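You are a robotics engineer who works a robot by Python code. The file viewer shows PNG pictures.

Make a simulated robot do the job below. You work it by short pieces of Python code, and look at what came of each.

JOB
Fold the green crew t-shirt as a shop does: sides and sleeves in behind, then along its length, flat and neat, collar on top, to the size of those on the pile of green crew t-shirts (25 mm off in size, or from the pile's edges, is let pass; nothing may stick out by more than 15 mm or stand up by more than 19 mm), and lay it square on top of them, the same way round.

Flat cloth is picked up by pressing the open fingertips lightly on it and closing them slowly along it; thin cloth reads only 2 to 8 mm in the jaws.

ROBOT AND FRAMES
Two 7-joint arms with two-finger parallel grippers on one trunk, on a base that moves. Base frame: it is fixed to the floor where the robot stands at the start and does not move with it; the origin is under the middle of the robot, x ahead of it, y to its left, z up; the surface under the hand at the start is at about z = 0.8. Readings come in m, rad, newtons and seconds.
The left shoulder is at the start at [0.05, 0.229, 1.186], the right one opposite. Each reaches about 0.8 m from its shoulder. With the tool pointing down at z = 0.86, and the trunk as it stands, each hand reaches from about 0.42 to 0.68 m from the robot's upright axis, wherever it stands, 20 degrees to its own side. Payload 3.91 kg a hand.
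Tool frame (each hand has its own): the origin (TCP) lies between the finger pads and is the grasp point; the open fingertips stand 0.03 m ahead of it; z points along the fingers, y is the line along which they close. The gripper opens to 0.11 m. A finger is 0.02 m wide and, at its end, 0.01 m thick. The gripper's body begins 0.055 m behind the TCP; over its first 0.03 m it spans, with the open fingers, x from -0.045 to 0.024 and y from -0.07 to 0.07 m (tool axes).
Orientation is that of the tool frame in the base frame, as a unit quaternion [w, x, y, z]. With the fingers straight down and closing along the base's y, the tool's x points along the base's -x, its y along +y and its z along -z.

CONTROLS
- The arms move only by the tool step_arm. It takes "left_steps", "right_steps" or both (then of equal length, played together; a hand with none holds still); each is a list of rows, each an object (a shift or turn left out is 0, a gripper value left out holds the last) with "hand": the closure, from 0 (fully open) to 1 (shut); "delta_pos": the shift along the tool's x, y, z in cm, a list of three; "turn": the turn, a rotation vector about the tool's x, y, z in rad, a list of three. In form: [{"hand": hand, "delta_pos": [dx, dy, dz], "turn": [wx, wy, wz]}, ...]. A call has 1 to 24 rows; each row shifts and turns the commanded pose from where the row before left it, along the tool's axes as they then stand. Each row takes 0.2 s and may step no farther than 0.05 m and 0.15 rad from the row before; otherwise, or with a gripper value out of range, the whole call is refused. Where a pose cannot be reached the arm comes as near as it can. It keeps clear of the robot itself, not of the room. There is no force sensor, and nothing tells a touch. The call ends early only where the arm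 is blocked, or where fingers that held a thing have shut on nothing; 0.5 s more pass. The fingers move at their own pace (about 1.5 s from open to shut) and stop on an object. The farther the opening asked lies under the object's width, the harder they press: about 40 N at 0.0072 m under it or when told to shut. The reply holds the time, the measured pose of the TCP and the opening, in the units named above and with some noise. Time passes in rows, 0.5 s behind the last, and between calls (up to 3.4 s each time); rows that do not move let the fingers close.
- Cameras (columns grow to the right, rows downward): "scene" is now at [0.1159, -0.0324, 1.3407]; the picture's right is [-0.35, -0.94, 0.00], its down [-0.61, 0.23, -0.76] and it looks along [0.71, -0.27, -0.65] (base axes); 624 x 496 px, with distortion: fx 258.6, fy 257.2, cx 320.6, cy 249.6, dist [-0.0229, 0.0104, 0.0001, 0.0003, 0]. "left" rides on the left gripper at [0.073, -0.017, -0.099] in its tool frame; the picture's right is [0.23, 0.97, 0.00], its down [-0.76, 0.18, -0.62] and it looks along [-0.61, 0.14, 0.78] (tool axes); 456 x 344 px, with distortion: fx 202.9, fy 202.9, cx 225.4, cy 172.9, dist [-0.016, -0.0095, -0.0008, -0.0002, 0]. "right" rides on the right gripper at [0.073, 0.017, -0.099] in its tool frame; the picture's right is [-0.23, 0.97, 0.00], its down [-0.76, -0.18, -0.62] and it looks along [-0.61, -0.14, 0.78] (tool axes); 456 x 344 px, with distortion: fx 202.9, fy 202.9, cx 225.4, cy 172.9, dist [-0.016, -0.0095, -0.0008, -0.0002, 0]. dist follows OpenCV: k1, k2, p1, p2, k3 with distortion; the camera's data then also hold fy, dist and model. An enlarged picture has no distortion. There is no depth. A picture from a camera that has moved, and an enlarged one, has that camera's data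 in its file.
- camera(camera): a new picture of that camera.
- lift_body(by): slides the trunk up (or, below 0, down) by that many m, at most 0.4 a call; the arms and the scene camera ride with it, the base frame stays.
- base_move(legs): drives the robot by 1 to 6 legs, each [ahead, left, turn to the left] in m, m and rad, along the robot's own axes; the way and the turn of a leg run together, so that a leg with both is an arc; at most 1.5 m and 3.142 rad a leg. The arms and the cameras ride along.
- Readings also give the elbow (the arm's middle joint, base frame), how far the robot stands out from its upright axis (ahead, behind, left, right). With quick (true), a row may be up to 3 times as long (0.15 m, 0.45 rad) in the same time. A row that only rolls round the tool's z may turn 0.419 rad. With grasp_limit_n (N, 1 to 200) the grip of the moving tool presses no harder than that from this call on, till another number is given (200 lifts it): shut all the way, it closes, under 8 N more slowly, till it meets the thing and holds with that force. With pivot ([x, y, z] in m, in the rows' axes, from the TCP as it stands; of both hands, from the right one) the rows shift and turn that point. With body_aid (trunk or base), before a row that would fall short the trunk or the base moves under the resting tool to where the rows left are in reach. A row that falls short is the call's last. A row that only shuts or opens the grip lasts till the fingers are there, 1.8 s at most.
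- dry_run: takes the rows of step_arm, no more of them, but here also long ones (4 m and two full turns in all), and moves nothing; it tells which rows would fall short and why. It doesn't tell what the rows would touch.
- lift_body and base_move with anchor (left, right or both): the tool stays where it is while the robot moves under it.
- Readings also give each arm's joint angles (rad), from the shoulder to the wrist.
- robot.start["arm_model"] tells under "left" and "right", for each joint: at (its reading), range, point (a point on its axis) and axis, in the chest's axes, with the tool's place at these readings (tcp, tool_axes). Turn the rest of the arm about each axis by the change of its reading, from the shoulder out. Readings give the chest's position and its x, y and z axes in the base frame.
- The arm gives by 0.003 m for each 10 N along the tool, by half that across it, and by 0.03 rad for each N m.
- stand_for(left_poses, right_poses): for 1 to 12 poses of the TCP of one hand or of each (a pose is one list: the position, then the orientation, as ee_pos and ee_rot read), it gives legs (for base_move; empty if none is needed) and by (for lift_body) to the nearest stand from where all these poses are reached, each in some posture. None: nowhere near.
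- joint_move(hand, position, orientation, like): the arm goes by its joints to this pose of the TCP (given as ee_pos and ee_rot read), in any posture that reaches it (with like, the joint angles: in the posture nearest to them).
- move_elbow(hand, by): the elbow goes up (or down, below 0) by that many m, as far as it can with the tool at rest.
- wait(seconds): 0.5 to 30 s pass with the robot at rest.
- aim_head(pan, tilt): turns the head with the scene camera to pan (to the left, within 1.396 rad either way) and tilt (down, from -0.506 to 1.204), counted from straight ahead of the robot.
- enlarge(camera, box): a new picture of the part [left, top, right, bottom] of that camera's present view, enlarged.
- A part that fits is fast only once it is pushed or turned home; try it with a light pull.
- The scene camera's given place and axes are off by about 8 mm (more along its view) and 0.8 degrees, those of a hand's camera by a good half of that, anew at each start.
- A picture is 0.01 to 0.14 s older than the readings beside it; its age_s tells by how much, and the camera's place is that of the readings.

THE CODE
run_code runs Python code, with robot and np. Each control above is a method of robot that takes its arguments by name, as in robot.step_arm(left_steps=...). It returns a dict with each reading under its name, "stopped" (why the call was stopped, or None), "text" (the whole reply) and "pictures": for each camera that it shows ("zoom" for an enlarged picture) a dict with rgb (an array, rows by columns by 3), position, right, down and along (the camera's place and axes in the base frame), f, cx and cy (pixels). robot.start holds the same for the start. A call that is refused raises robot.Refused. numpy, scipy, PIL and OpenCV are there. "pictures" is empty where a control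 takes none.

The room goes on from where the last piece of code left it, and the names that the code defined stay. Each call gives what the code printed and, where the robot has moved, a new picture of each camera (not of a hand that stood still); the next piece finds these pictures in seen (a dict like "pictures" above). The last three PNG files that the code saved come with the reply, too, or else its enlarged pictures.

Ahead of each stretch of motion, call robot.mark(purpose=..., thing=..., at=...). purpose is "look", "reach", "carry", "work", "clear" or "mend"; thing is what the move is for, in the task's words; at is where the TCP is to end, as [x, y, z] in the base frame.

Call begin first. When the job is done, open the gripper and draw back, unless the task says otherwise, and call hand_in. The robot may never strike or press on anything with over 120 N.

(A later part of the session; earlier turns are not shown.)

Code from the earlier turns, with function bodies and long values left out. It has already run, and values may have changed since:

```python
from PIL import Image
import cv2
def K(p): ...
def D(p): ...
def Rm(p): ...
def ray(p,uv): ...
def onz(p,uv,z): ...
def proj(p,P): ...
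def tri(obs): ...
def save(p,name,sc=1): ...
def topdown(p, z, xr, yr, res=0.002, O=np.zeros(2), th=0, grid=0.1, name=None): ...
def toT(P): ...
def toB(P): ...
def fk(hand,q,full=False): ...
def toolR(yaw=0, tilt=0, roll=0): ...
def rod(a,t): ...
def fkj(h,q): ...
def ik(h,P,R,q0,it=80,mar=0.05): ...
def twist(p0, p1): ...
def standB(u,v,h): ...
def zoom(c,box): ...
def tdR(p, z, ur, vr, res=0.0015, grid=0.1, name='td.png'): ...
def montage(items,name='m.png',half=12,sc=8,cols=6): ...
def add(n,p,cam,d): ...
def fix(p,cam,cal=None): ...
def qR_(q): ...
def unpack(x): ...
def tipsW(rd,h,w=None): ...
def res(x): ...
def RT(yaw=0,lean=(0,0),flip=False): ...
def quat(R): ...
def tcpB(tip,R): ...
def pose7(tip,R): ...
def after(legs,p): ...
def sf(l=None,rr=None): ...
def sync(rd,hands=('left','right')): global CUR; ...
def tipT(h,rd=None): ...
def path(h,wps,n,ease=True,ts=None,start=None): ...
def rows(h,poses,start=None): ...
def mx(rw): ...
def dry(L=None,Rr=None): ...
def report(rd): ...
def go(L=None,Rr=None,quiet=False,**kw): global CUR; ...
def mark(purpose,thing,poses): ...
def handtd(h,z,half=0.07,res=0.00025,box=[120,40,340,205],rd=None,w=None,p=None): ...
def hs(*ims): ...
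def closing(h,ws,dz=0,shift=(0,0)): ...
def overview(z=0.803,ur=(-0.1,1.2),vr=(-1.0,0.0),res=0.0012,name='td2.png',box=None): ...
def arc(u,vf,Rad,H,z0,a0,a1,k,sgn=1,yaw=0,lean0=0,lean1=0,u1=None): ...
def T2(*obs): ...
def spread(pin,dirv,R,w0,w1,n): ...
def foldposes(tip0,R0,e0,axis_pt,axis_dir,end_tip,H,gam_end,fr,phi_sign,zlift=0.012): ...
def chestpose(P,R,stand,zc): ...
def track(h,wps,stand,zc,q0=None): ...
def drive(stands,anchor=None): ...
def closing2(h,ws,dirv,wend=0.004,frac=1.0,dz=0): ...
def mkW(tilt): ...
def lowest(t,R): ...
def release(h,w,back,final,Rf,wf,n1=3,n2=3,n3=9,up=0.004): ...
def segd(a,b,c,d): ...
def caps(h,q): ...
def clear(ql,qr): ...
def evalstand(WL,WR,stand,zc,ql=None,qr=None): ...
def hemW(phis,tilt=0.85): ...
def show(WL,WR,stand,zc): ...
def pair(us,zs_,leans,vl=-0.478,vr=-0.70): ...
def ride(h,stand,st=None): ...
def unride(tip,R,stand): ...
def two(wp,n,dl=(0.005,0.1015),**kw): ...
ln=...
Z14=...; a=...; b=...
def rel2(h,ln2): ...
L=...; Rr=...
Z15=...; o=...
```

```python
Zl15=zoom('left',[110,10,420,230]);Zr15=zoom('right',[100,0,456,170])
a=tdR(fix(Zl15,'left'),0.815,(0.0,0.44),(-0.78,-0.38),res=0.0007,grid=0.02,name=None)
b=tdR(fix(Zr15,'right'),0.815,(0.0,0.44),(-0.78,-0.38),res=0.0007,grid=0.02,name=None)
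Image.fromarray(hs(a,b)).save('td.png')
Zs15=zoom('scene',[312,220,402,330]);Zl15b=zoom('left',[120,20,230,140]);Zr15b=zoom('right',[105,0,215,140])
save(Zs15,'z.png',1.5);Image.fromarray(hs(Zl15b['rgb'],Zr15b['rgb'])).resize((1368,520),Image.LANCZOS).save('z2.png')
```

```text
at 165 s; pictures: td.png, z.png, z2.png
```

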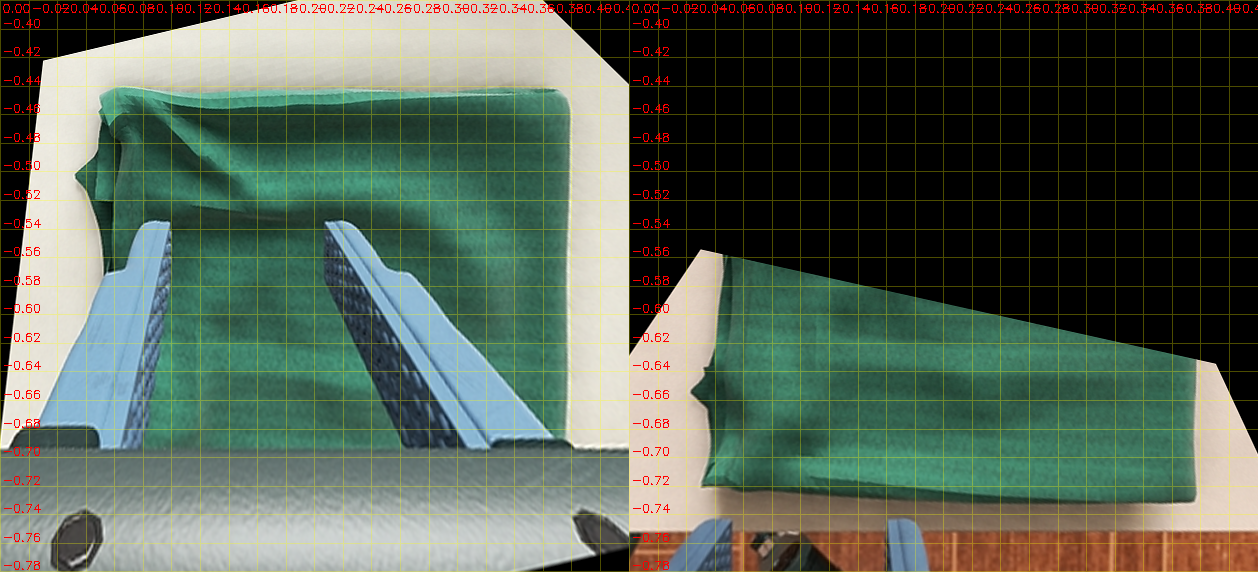

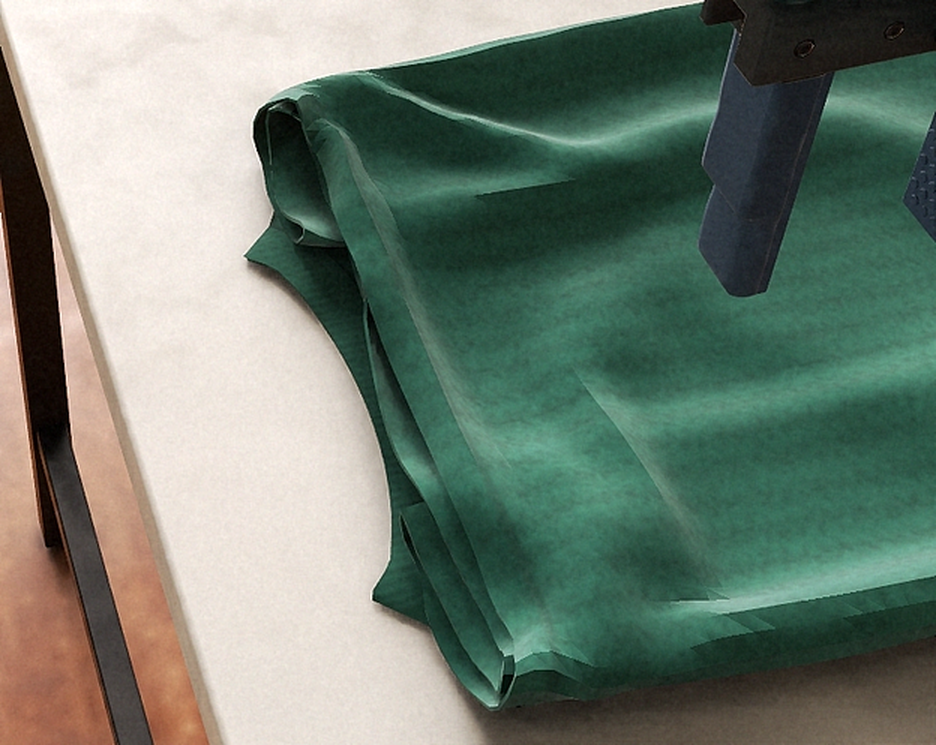

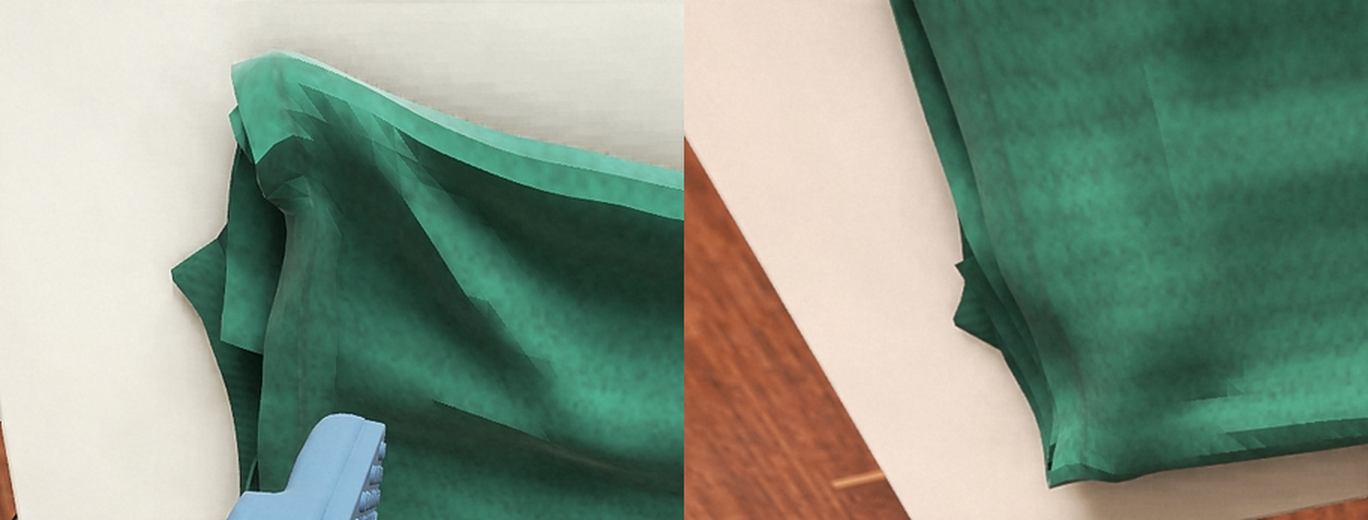

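```python
robot.mark(purpose='reach',thing='fold of the green crew t-shirt',at=[float(x) for x in toB([0.45,-0.66,0.99])])
o=drive([(0.02,-1.095,52),(0.17,-1.065,55)],anchor='left')
L=path('left',[([0.092,-0.452,0.87],RT(np.pi),0.008),([0.088,-0.452,0.838],None,None),([0.088,-0.464,0.8068],None,None)],14,ts=[0.5,0.7,1])
for p_ in L:
    if p_[2]<0.012: p_[2]=0.008
RB=RT(np.pi/2)
Rr=path('right',[([0.30,-0.64,0.90],RB,0.108)],14)
o=dry(L,Rr)
```

```text
stopped: None t 171.7 base [ 0.1661 -1.0654 55.2586] chest z 1.1416
left tip [ 0.1557 -0.4807  0.9541] err mm [0. 0. 0.] rot err [0. 0. 0.] w 0.0504 q [1.749, 1.082, -1.705, 1.674, -1.489, 1.583, 1.201] elb [-0.12 -0.61  1.17]
right tip [ 0.4178 -0.6627  0.9583] err mm [0. 0. 0.] rot err [0. 0. 0.] w 0.0487 q [1.58, 0.138, -1.464, 1.395, -1.588, 1.676, 0.557] elb [ 0.58 -0.91  1.15]
{'left_steps': (np.float64(1.78), np.float64(0.002)), 'right_steps': (np.float64(1.22), np.float64(0.152))}
every row is in reach
at 172 s; pictures: scene, right
```

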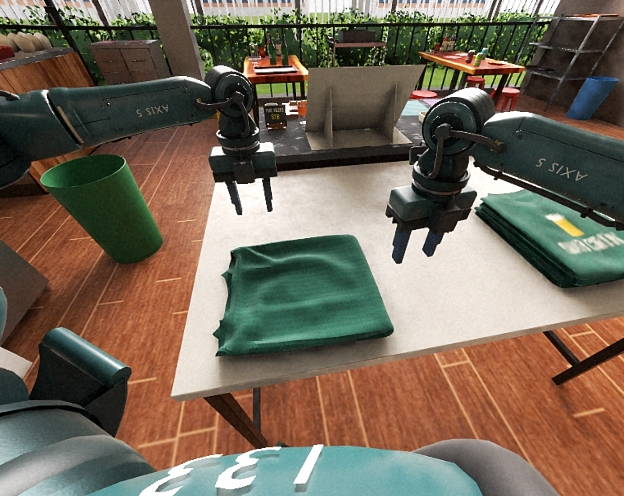

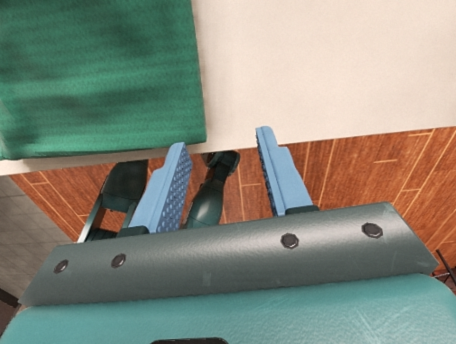

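```python
Z16=zoom('scene',[205,220,405,370])
from scipy.ndimage import gaussian_filter,uniform_filter
def gray(im): 
    g=np.log(im.astype(float)[...,1]+8);return g
def sweep(pa,pb,ur,vr,zs_,res=0.001,win=6,shifts=((0,0),)):
    best=None
    costs=[]
    for z in zs_:
        a=gray(tdR(pa,z,ur,vr,res=res,grid=0,name=None));b=gray(tdR(pb,z,ur,vr,res=res,grid=0,name=None))
        a=gaussian_filter(a,0.8)-gaussian_filter(a,4);b=gaussian_filter(b,0.8)-gaussian_filter(b,4)
        a=a/np.sqrt(gaussian_filter(a*a,win)+1e-6);b=b/np.sqrt(gaussian_filter(b*b,win)+1e-6)
        costs.append([gaussian_filter(a*np.roll(b,sft,(0,1)),win) for sft in shifts])
    C=np.array(costs);sc=C.max(0).mean((1,2));k=sc.argmax();C=C[:,k]
    return np.array(zs_)[C.argmax(0)],C.max(0),shifts[k],sc[k]
def hshow(Hm,Cm,base,z0,z1,ur,vr,name,thr=0.25,res=0.001):
    col=cv2.applyColorMap(np.clip((Hm-z0)/(z1-z0)*255,0,255).astype('u1'),cv2.COLORMAP_JET)[...,::-1].copy()
    col[Cm<thr]=0;col=cv2.resize(col,None,fx=1.6,fy=1.6,interpolation=cv2.INTER_NEAREST)
    for i in range(15,Hm.shape[0],30):
        for j in range(15,Hm.shape[1],30):
            m=Cm[i-5:i+5,j-5:j+5]>thr
            if m.mean()>0.4: cv2.putText(col,'%d'%round((np.median(Hm[i-5:i+5,j-5:j+5][m])-z0)*1000),(int(j*1.6)-8,int(i*1.6)+4),0,0.45,(255,255,255),1)
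    Image.fromarray(hs(cv2.resize(base,None,fx=1.6,fy=1.6),col)).save(name)
ur=(0.02,0.43);vr=(-0.76,-0.41)
Hm,Cm,sft,sc=sweep(fix(Z15,'scene'),fix(Z16,'scene'),ur,vr,np.arange(0.796,0.85,0.0015),shifts=[(i,0) for i in range(-4,5)]);print(sft,sc)
hshow(Hm,Cm,tdR(fix(Z16,'scene'),0.82,ur,vr,res=0.001,grid=0.05,name=None),0.8,0.845,ur,vr,'h.png')
```

```text
(0, 0) 0.5404848606088603
at 172 s; pictures: h.png
```

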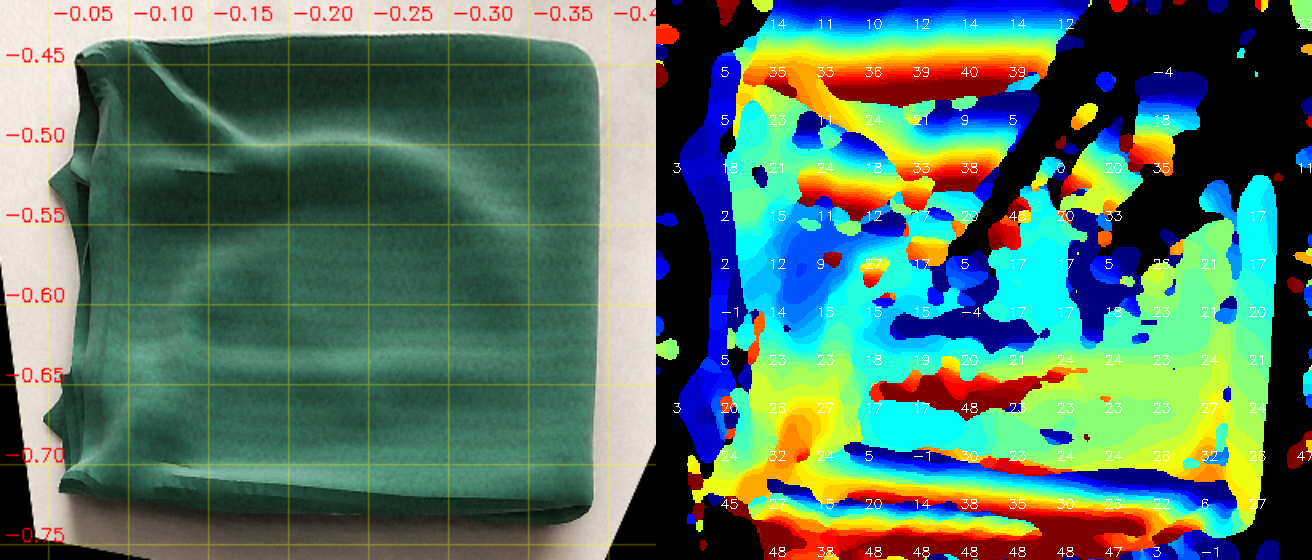

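```python
Zt=zoom('scene',[205,305,255,365])
a=tdR(fix(Zt,'scene'),0.803,(0.02,0.12),(-0.74,-0.62),res=0.00025,grid=0.01,name=None)
b=tdR(fix(Zr15b,'right'),0.803,(0.02,0.12),(-0.74,-0.62),res=0.00025,grid=0.01,name=None)
Image.fromarray(hs(a,b)).save('td.png')
RA=RT(np.pi,(0.12,0))
L=path('left',[([0.06,-0.63,0.89],RA,0.006),([0.041,-0.664,0.84],None,None),([0.041,-0.664,0.812],None,None)],16)
for p_ in L:
    if p_[2]<0.012: p_[2]=0.006
Rr=path('right',[([0.295,-0.64,0.88],RB,0.108),([0.29,-0.64,0.835],None,None)],16,ts=[0.75,1])
o=dry(L,Rr)
```

```text
{'left_steps': (np.float64(2.2), np.float64(0.014)), 'right_steps': (np.float64(1.64), np.float64(0.178))}
every row is in reach
at 172 s; pictures: scene, td.png
```

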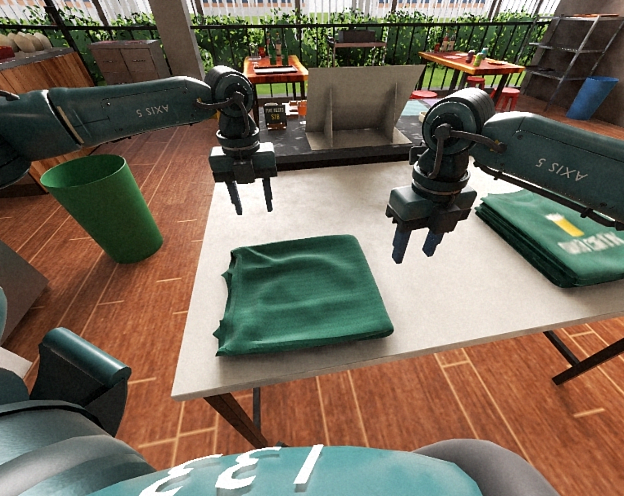

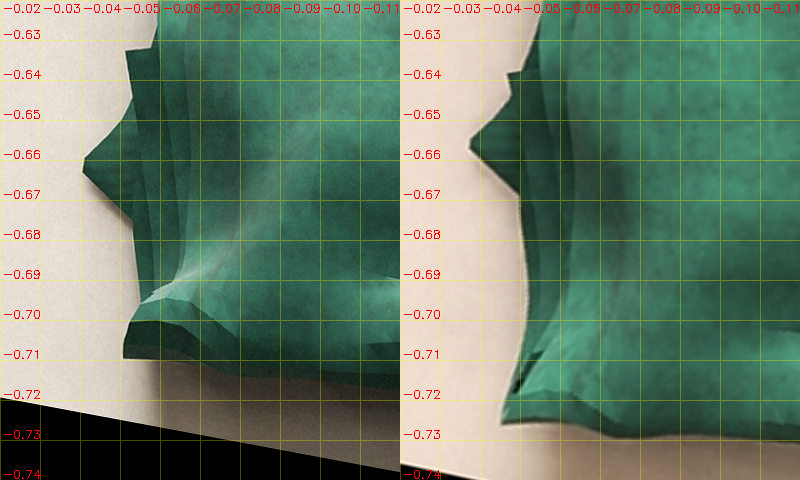

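```python
RA=RT(np.pi,(-0.03,0))
L=path('left',[([0.05,-0.63,0.89],RA,0.006),([0.033,-0.659,0.84],None,None),([0.034,-0.659,0.809],None,None),([0.043,-0.659,0.803],None,None),([0.043,-0.659,0.7975],None,None)],21,ts=[0.42,0.62,0.78,0.9,1])
for p_ in L:
    if p_[2]<0.012: p_[2]=0.006
Rr=path('right',[([0.295,-0.64,0.87],RB,0.108),([0.29,-0.64,0.825],None,None),([0.29,-0.64,0.8115],None,None)],21,ts=[0.68,0.88,1])
o=dry(L,Rr)
mark('mend','hem of the green crew t-shirt, to set it back behind the shoulders',L)
o=go(L,Rr)
a=zoom('left',[130,50,330,200]);b=zoom('right',[60,0,400,220])
Image.fromarray(hs(a['rgb'],b['rgb'])).save('z.png')
```

```text
{'left_steps': (np.float64(2.39), np.float64(0.005)), 'right_steps': (np.float64(1.37), np.float64(0.15))}
every row is in reach
stopped: None t 176.2 base [ 0.1662 -1.0653 55.2586] chest z 1.1419
left tip [ 0.0439 -0.6588  0.8017] err mm [0.9 0.2 4.2] rot err [-0.001 -0.    -0.003] w 0.0067 q [1.389, 1.534, -1.902, 2.367, -1.958, 1.253, 1.51] elb [-0.23 -0.69  1.13]
right tip [ 0.2906 -0.6405  0.8131] err mm [ 0.6 -0.5  1.6] rot err [-0.004  0.003 -0.004] w 0.1058 q [1.332, -0.213, -1.637, 1.134, -1.775, 1.464, 2.328] elb [ 0.48 -0.87  1.07]
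at 176 s; pictures: scene, right, left, z.png
```

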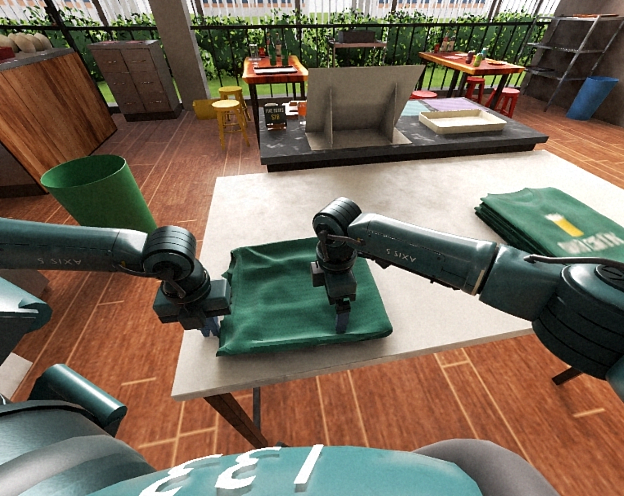

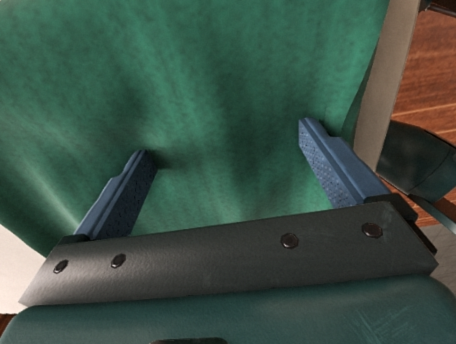

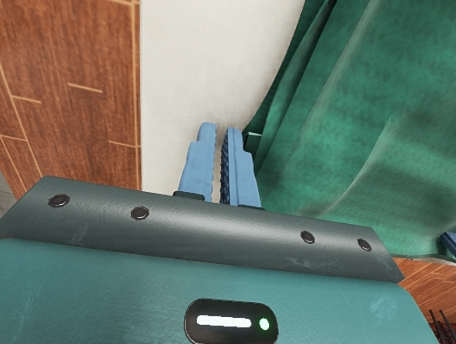

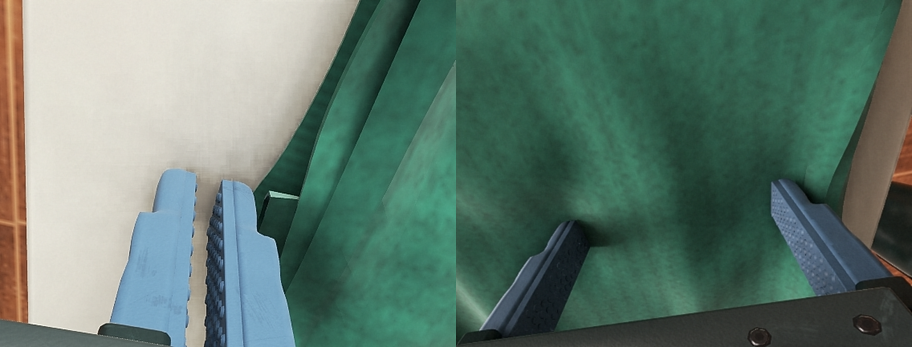

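```python
Rr=path('right',[([0.293,-0.64,0.8128],None,None),([0.310,-0.64,0.8128],None,None)],7,ts=[0.25,1])
mark('mend','hem of the green crew t-shirt, to set it back behind the shoulders',Rr)
o=go(None,Rr)
Z17=zoom('scene',[205,220,425,385]);ur=(0.02,0.45)
Image.fromarray(hs(tdR(fix(Z16,'scene'),0.815,ur,vr,res=0.0007,grid=0.05,name=None),tdR(fix(Z17,'scene'),0.815,ur,vr,res=0.0007,grid=0.05,name=None))).save('td.png')
a=zoom('left',[130,20,400,220])
```

```text
stopped: None t 178.0 base [ 0.1662 -1.0653 55.2586] chest z 1.1417
left tip [ 0.0442 -0.6587  0.8017] err mm [1.2 0.3 4.2] rot err [-0.006 -0.001 -0.003] w 0.0067 q [1.389, 1.536, -1.901, 2.367, -1.957, 1.25, 1.506] elb [-0.23 -0.69  1.13]
right tip [ 0.3093 -0.6405  0.8137] err mm [-0.7 -0.5  0.9] rot err [-0.004  0.001 -0.004] w 0.1058 q [1.337, -0.168, -1.634, 1.157, -1.77, 1.463, 2.302] elb [ 0.49 -0.87  1.07]
at 179 s; pictures: scene, right, td.png
```

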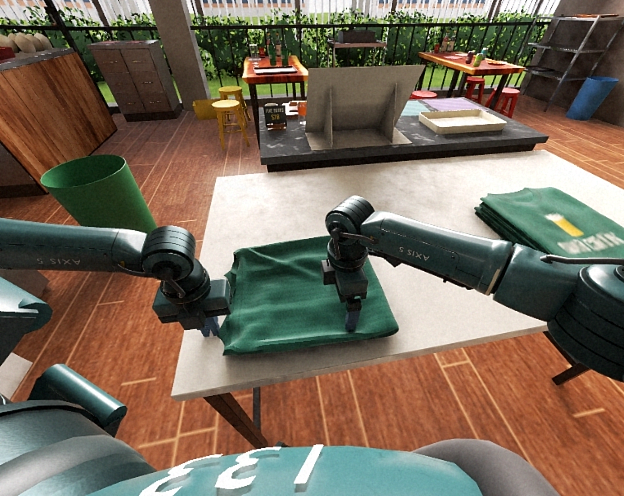

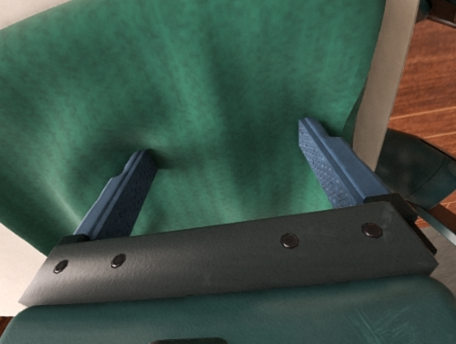

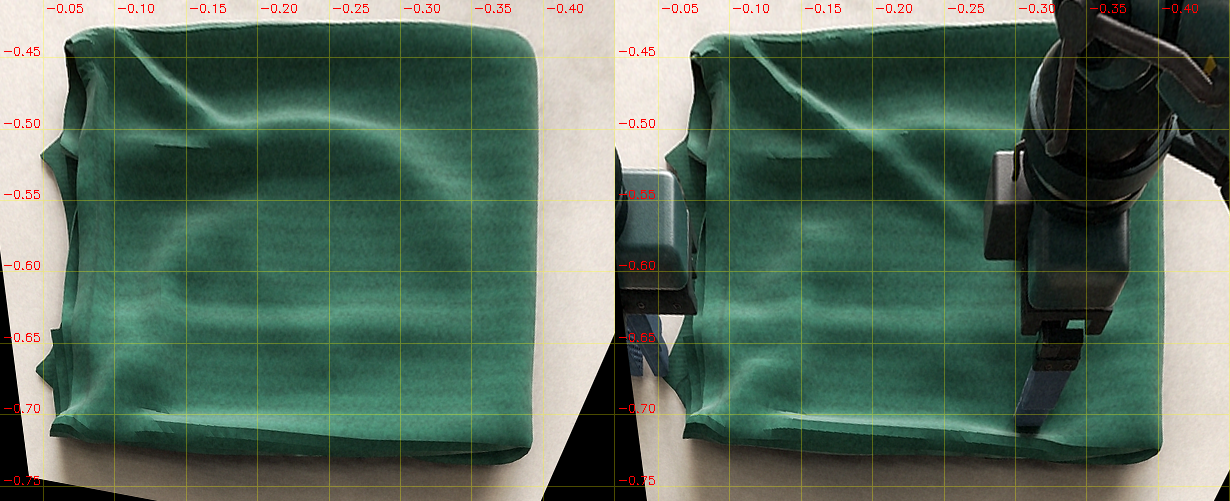

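```python
Zt2=zoom('scene',[200,305,255,365]);Zl=zoom('left',[190,80,330,200])
a=tdR(fix(Zt,'scene'),0.803,(0.02,0.12),(-0.74,-0.62),res=0.00025,grid=0.01,name=None)
b=tdR(fix(Zt2,'scene'),0.803,(0.02,0.12),(-0.74,-0.62),res=0.00025,grid=0.01,name=None)
Image.fromarray(hs(a,b)).save('td.png');save(Zl,'z.png')
```

```text
at 182 s; pictures: td.png, z.png
```

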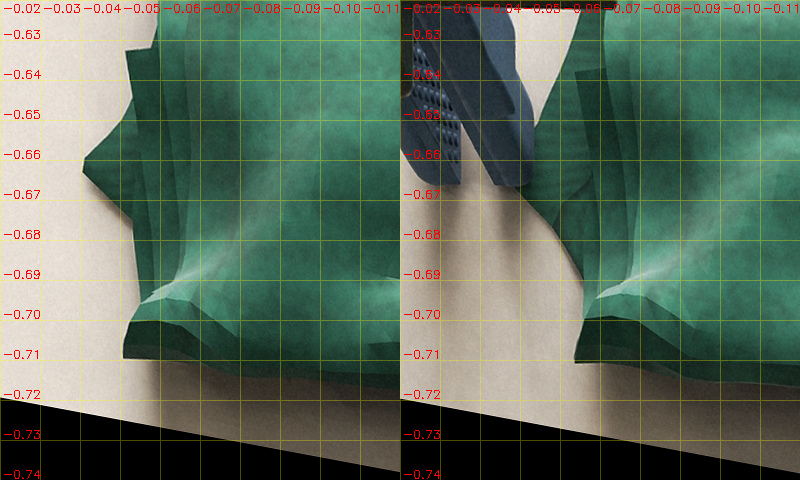

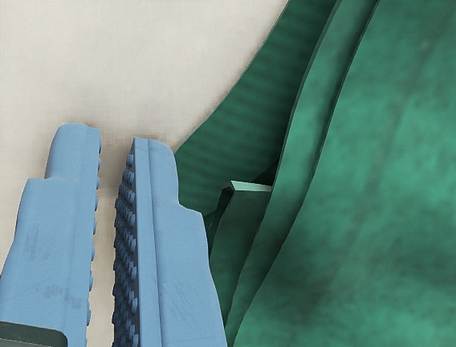

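```python
Rr=path('right',[([0.319,-0.64,0.8128],None,None)],4)
mark('mend','hem of the green crew t-shirt, to set it back behind the shoulders',Rr)
o=go(None,Rr,quiet=True)
Zt3=zoom('scene',[210,235,275,300])
a=tdR(fix(Zt3,'scene'),0.803,(0.02,0.12),(-0.56,-0.42),res=0.00025,grid=0.01,name=None)
Zt2=zoom('scene',[200,305,255,365])
b=tdR(fix(Zt2,'scene'),0.803,(0.02,0.12),(-0.75,-0.61),res=0.00025,grid=0.01,name=None)
Image.fromarray(hs(a,b)).save('td.png')
```

```text
at 184 s; pictures: scene, right, td.png
```

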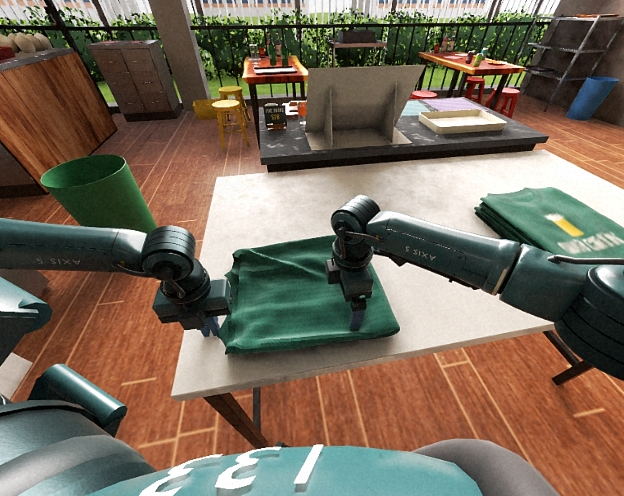

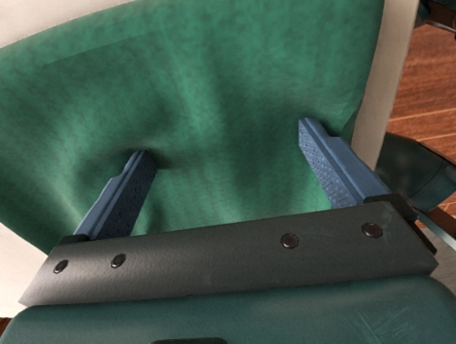

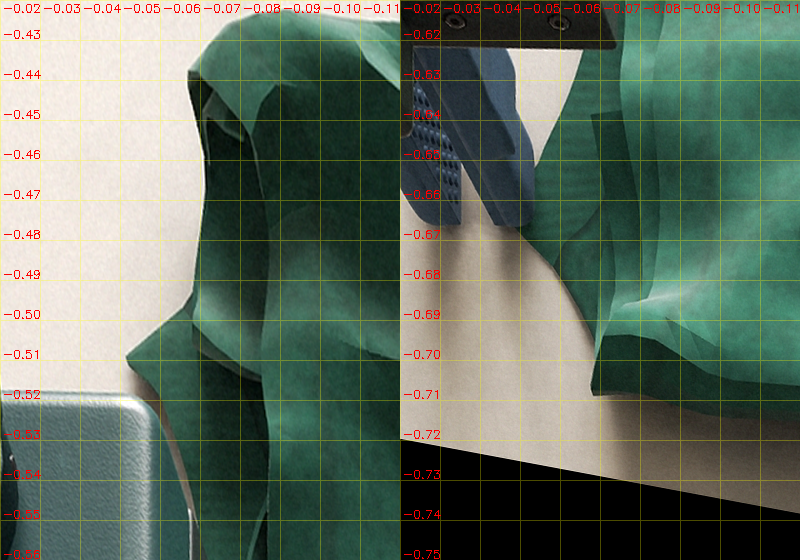

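```python
tl=tipT('left');tr=tipT('right')
L=path('left',[(tl+[-0.003,0,0.03],None,None),(tl+[-0.003,0.03,0.085],None,None)],6);Rr=path('right',[(tr+[0,0,0.065],None,None)],6)
mark('mend','hem of the green crew t-shirt, to set it back behind the shoulders',L)
o=go(L,Rr,quiet=True)
o=drive([(0.30,-0.995,67)])
L=path('left',[([0.047,-0.509,0.85],RA,None),([0.047,-0.509,0.812],None,None)],8)
Rr=path('right',[([0.305,-0.528,0.852],RB,None)],8)
o=dry(L,Rr)
if 'every row' in o['text']:
    o=go(L,Rr)
    Image.fromarray(hs(handtd('left',0.803,half=0.06,res=0.00025,box=[140,60,330,200]),handtd('right',0.82,half=0.12,res=0.0005,box=[40,0,420,220]))).save('td.png')
```

```text
stopped: None t 187.4 base [ 0.2981 -0.9929 67.1761] chest z 1.1418
left tip [ 0.0863 -0.5953  0.8825] err mm [0. 0. 0.] rot err [0. 0. 0.] w 0.007 q [1.529, 1.604, -1.689, 2.36, -1.691, 1.489, 1.372] elb [-0.17 -0.73  1.14]
right tip [ 0.3606 -0.549   0.8777] err mm [0. 0. 0.] rot err [0. 0. 0.] w 0.1058 q [1.445, -0.131, -1.555, 1.227, -1.698, 1.564, 2.318] elb [ 0.59 -0.74  1.1 ]
{'left_steps': (np.float64(2.45), np.float64(0.045)), 'right_steps': (np.float64(1.02), np.float64(0.033))}
every row is in reach
stopped: None t 189.5 base [ 0.3032 -0.9989 67.0615] chest z 1.1418
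left tip [ 0.0473 -0.5088  0.8116] err mm [ 0.3  0.2 -0.4] rot err [-0.    -0.002 -0.003] w 0.007 q [1.384, 1.489, -1.742, 1.96, -1.744, 1.271, 0.908] elb [-0.16 -0.7   1.13]
right tip [ 0.3055 -0.5281  0.8519] err mm [ 0.5 -0.1 -0.1] rot err [ 0.004  0.001 -0.006] w 0.1058 q [1.398, -0.353, -1.583, 0.934, -1.733, 1.511, 2.457] elb [ 0.53 -0.73  1.09]
at 189 s; pictures: scene, right, left, td.png
```

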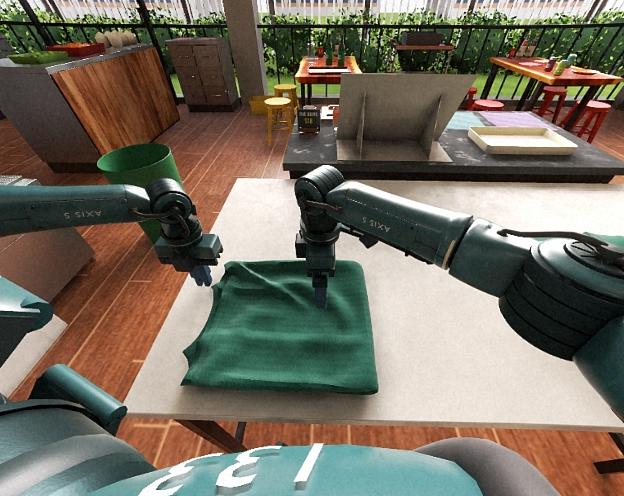

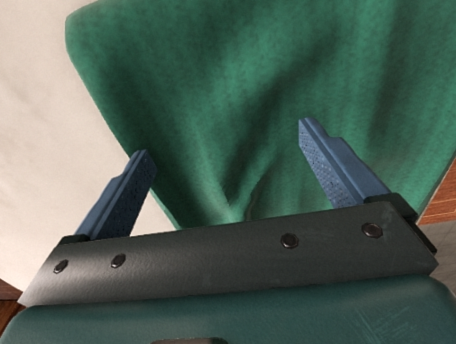

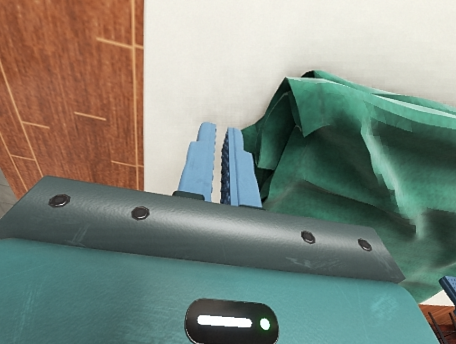

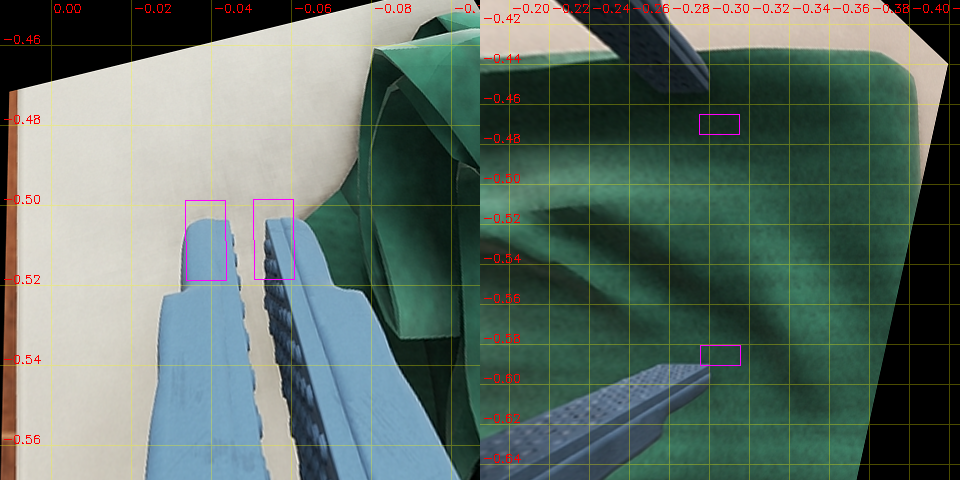

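```python
L=path('left',[([0.056,-0.510,0.804],None,None),([0.056,-0.510,0.7975],None,None)],5)
Rr=path('right',[([0.305,-0.528,0.8125],None,None)],5)
mark('mend','hem of the green crew t-shirt, to set it back behind the shoulders',Rr)
o=go(L,Rr)
```

```text
stopped: None t 190.8 base [ 0.3032 -0.9989 67.1761] chest z 1.1418
left tip [ 0.057  -0.5096  0.8012] err mm [1.  0.4 3.7] rot err [-0.004  0.001 -0.003] w 0.0067 q [1.36, 1.457, -1.751, 1.953, -1.763, 1.241, 0.939] elb [-0.15 -0.69  1.13]
right tip [ 0.3051 -0.5279  0.8136] err mm [0.1 0.1 1.1] rot err [ 0.006  0.001 -0.006] w 0.1058 q [1.33, -0.368, -1.632, 0.88, -1.766, 1.447, 2.433] elb [ 0.52 -0.74  1.07]
at 191 s; pictures: scene, right, left
```

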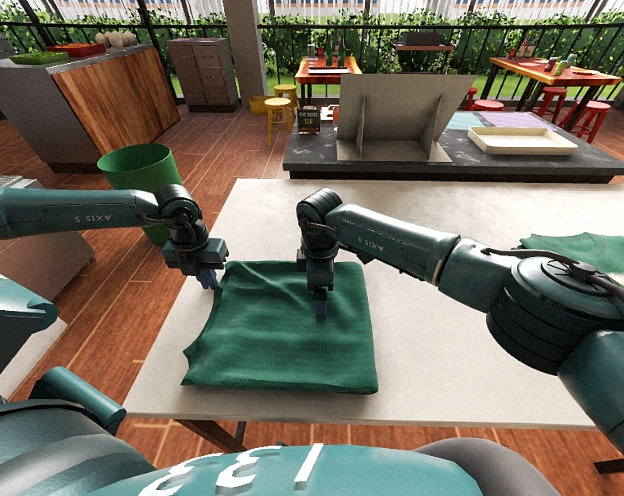

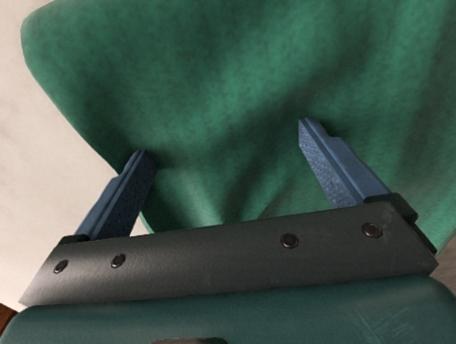

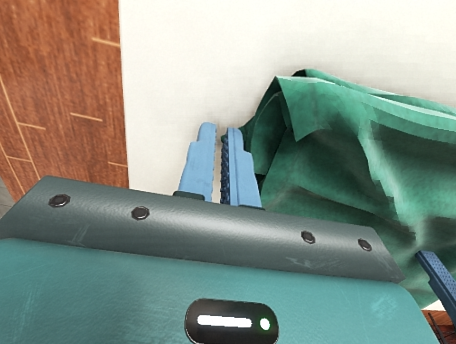

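```python
Z18=zoom('scene',[170,240,400,410]);Zl18=zoom('left',[200,40,380,180])
Rr=path('right',[([0.325,-0.528,0.8127],None,None)],7)
o=go(None,Rr)
Z19=zoom('scene',[170,240,400,410]);Zl19=zoom('left',[200,40,380,180])
Image.fromarray(hs(tdR(fix(Z18,'scene'),0.81,ur,vr,res=0.0007,grid=0.05,name=None),tdR(fix(Z19,'scene'),0.81,ur,vr,res=0.0007,grid=0.05,name=None))).save('td.png')
Image.fromarray(hs(*[tdR(fix(p,'left'),0.805,(0.04,0.16),(-0.55,-0.43),res=0.00025,grid=0.01,name=None) for p in (Zl18,Zl19)])).save('td2.png')
```

```text
stopped: None t 196.6 base [ 0.3032 -0.9989 67.1761] chest z 1.1416
left tip [ 0.0572 -0.5096  0.8012] err mm [1.2 0.4 3.7] rot err [-0.006 -0.001 -0.003] w 0.0067 q [1.361, 1.457, -1.751, 1.955, -1.761, 1.241, 0.939] elb [-0.15 -0.69  1.13]
right tip [ 0.3245 -0.5284  0.8137] err mm [-0.5 -0.4  1. ] rot err [-0.    -0.002  0.002] w 0.1058 q [1.335, -0.305, -1.628, 0.941, -1.761, 1.45, 2.436] elb [ 0.54 -0.74  1.07]
at 197 s; pictures: scene, right, td.png, td2.png
```

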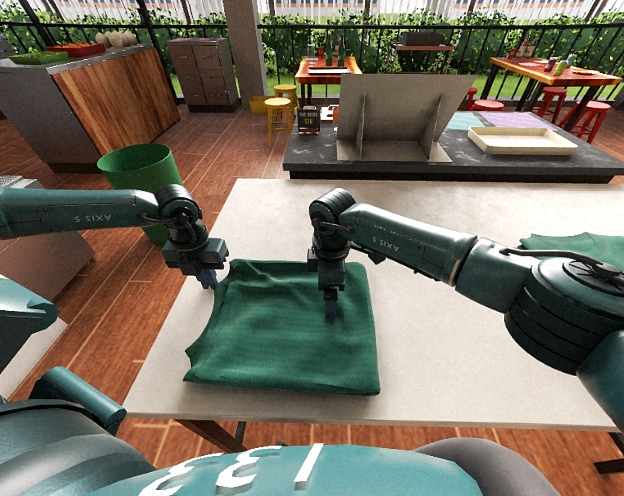

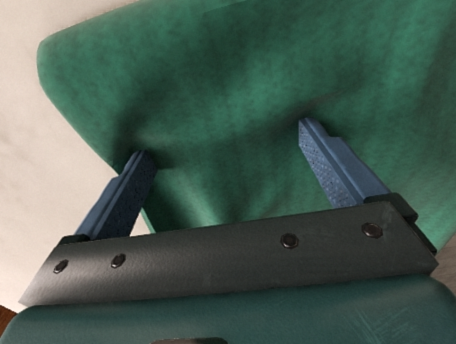

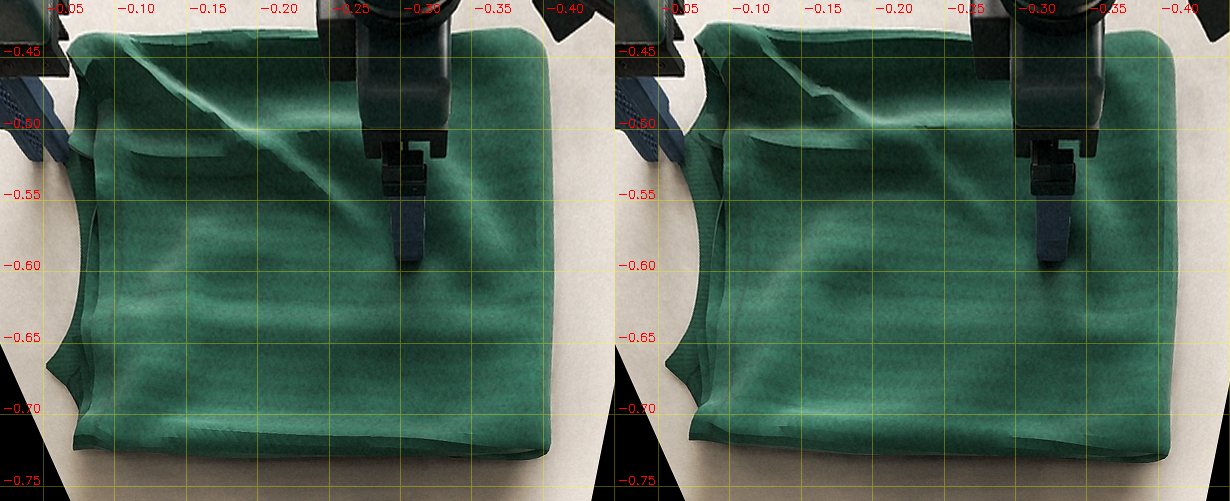

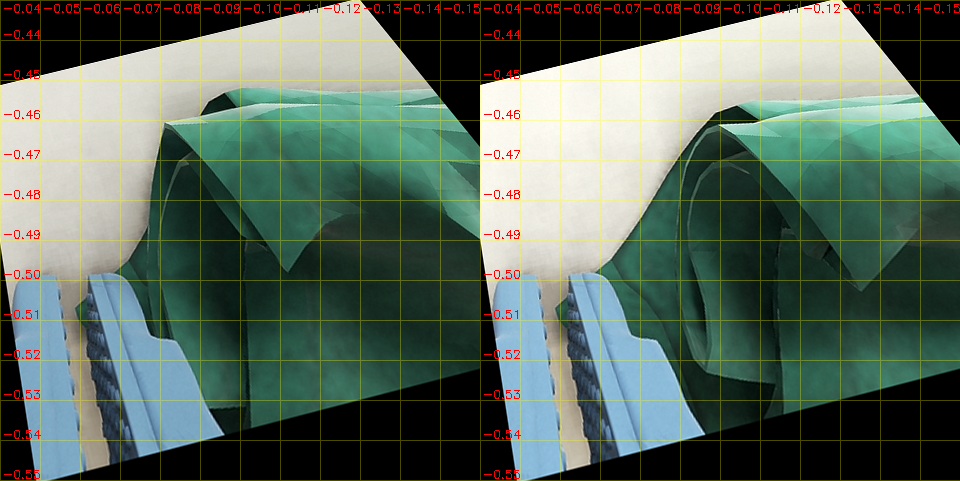

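```python
tl=tipT('left');tr=tipT('right')
L=path('left',[(tl+[-0.002,0,0.025],None,None),([0.075,-0.49,0.865],RT(np.pi),0.03),([0.145,-0.458,0.868],None,0.09),([0.147,-0.456,0.84],None,None),([0.147,-0.469,0.8065],None,None)],20,ts=[0.12,0.32,0.62,0.76,1])
Rr=path('right',[(tr+[0,0,0.04],None,None),([0.39,-0.69,0.885],RT(np.pi),0.05)],20,ts=[0.15,1])
o=dry(L,Rr)
mark('work','press the edge of the green crew t-shirt flat',L)
o=go(L,Rr)
a=zoom('left',[100,20,380,220]);b=zoom('scene',[190,235,320,335]);Image.fromarray(hs(a['rgb'],cv2.resize(b['rgb'],(436,347)))).save('z.png')
```

```text
{'left_steps': (np.float64(2.13), np.float64(0.009)), 'right_steps': (np.float64(1.63), np.float64(0.118))}
every row is in reach
stopped: None t 201.8 base [ 0.3032 -0.9989 67.0615] chest z 1.141
left tip [ 0.1472 -0.4681  0.808 ] err mm [0.2 0.9 1.5] rot err [-0.007  0.003 -0.005] w 0.0896 q [1.398, 1.178, -1.721, 1.805, -1.709, 1.279, 1.056] elb [-0.09 -0.63  1.12]
right tip [ 0.39   -0.6904  0.8849] err mm [-0.  -0.4 -0.1] rot err [-0.002  0.003  0.001] w 0.0504 q [1.484, 0.164, -1.614, 1.941, -1.674, 1.55, 1.382] elb [ 0.68 -0.77  1.11]
at 202 s; pictures: scene, right, left, z.png
```

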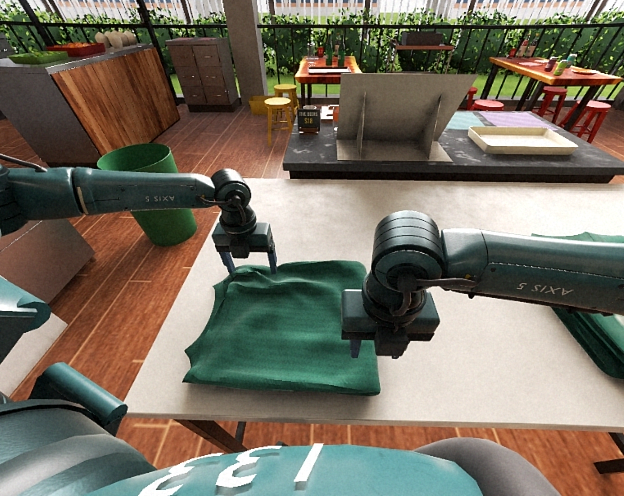

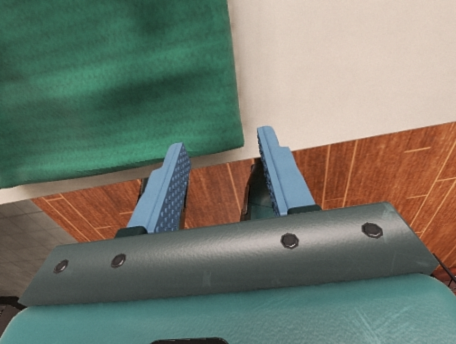

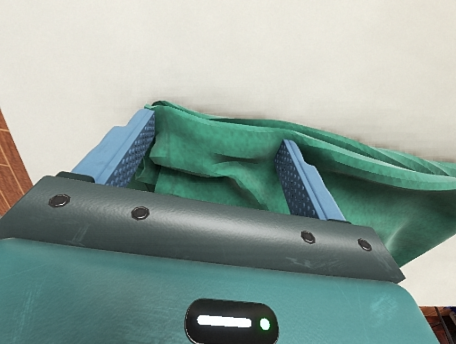

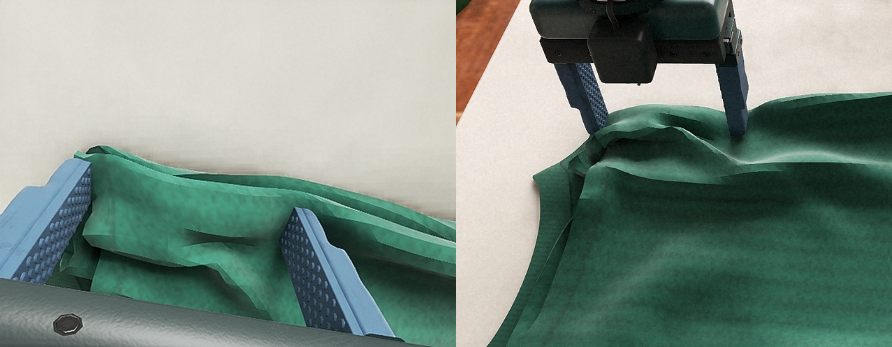

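```python
tl=tipT('left')
L=path('left',[(tl+[0,0,0.045],None,None),([0.28,-0.475,0.885],None,0.06),([0.395,-0.485,0.885],None,0.05)],13)
o=dry(L,None)
mark('reach','fold of the green crew t-shirt',L)
o=go(L,None)
Z20=zoom('scene',[170,240,400,410]);save(Z20,'z.png')
Image.fromarray(hs(handtd('left',0.815,half=0.09,res=0.0003,box=[60,0,400,220]),handtd('right',0.815,half=0.09,res=0.0003,box=[60,0,400,220]))).save('td.png')
tdR(fix(Z20,'scene'),0.815,ur,vr,res=0.0007,grid=0.05,name='td2.png');
```

```text
{'left_steps': (np.float64(3.73), np.float64(0.0))}
every row is in reach
stopped: None t 204.9 base [ 0.3032 -0.9989 67.1761] chest z 1.1393
left tip [ 0.3952 -0.4844  0.8848] err mm [ 0.2  0.6 -0.2] rot err [-0.001  0.002  0.004] w 0.051 q [1.548, 0.489, -1.648, 1.506, -1.585, 1.48, 1.415] elb [ 0.1  -0.55  1.13]
right tip [ 0.3895 -0.6902  0.885 ] err mm [-0.5 -0.2  0. ] rot err [-0.001  0.002  0.001] w 0.0504 q [1.487, 0.162, -1.609, 1.941, -1.669, 1.553, 1.382] elb [ 0.68 -0.77  1.11]
at 205 s; pictures: scene, left, z.png, td.png, td2.png
```

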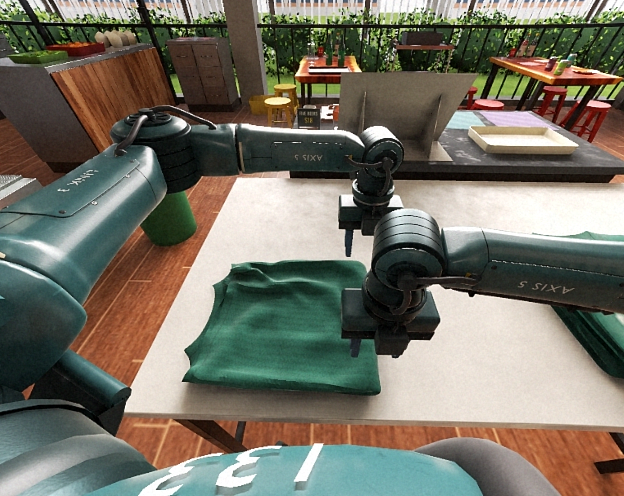

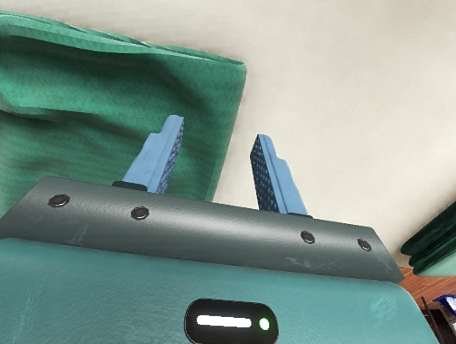

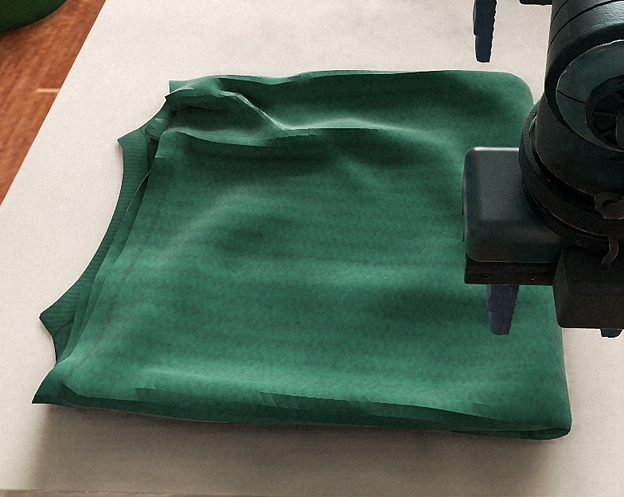

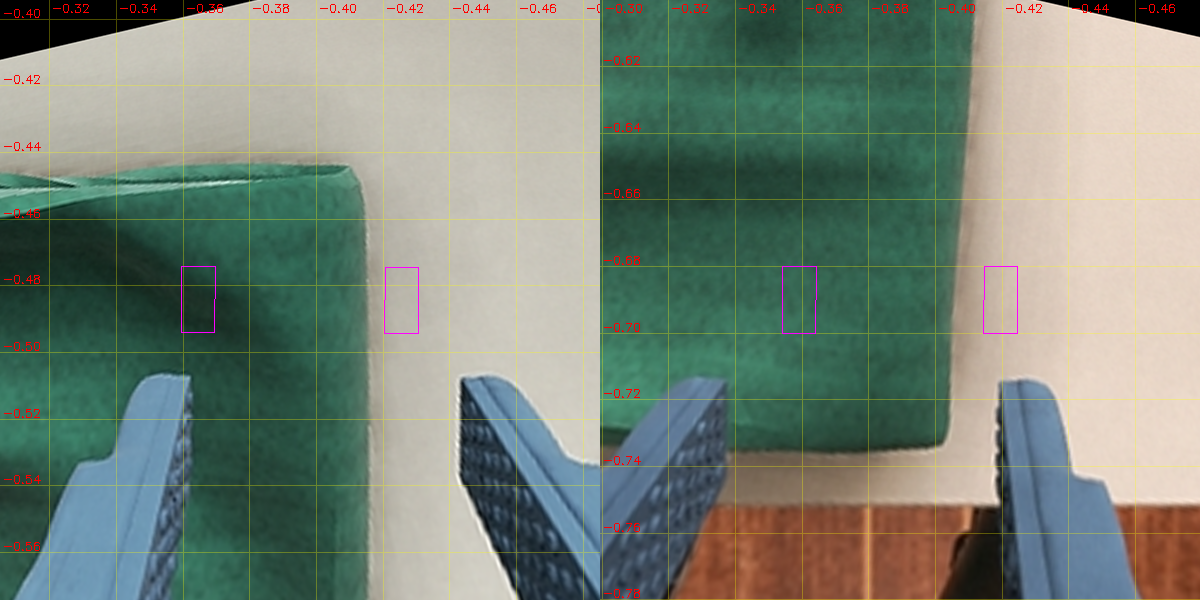

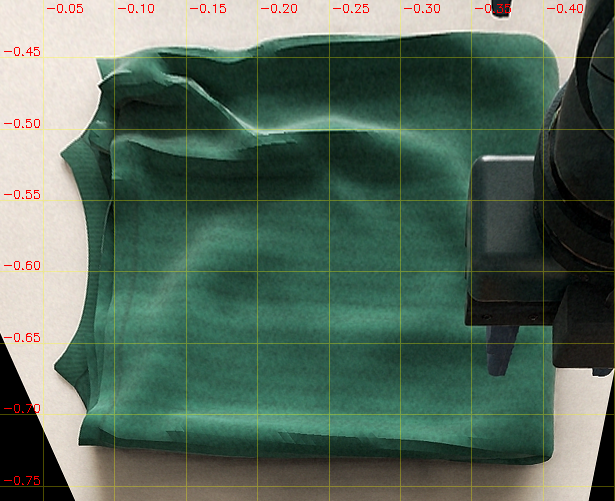

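```python
YW=np.pi-0.044
RC=RT(YW,(-0.13,0.006))
L=path('left',[([0.404,-0.488,0.84],RC,0.044),([0.404,-0.488,0.8025],None,None)],8)
Rr=path('right',[([0.395,-0.692,0.84],RC,0.044),([0.395,-0.692,0.8062],None,None)],8)
o=dry(L,Rr)
if 'every row' in o['text']:
    mark('reach','fold of the green crew t-shirt',L)
    o=go(L,Rr)
    a=zoom('left',[130,60,330,200]);b=zoom('right',[130,60,330,200])
    Image.fromarray(hs(a['rgb'],b['rgb'])).save('z.png')
```

```text
{'left_steps': (np.float64(1.34), np.float64(0.039)), 'right_steps': (np.float64(1.27), np.float64(0.038))}
every row is in reach
stopped: None t 206.9 base [ 0.3032 -0.9989 67.0615] chest z 1.1393
left tip [ 0.4042 -0.4871  0.8048] err mm [0.2 0.9 2.3] rot err [ 0.002  0.005 -0.004] w 0.0451 q [1.436, 0.333, -1.747, 1.323, -1.672, 1.457, 1.375] elb [ 0.15 -0.55  1.1 ]
right tip [ 0.3948 -0.6918  0.8084] err mm [-0.2  0.2  2.2] rot err [ 0.004 -0.003 -0.001] w 0.0445 q [1.312, 0.272, -1.696, 1.93, -1.838, 1.349, 1.325] elb [ 0.71 -0.79  1.06]
at 207 s; pictures: scene, right, left, z.png
```

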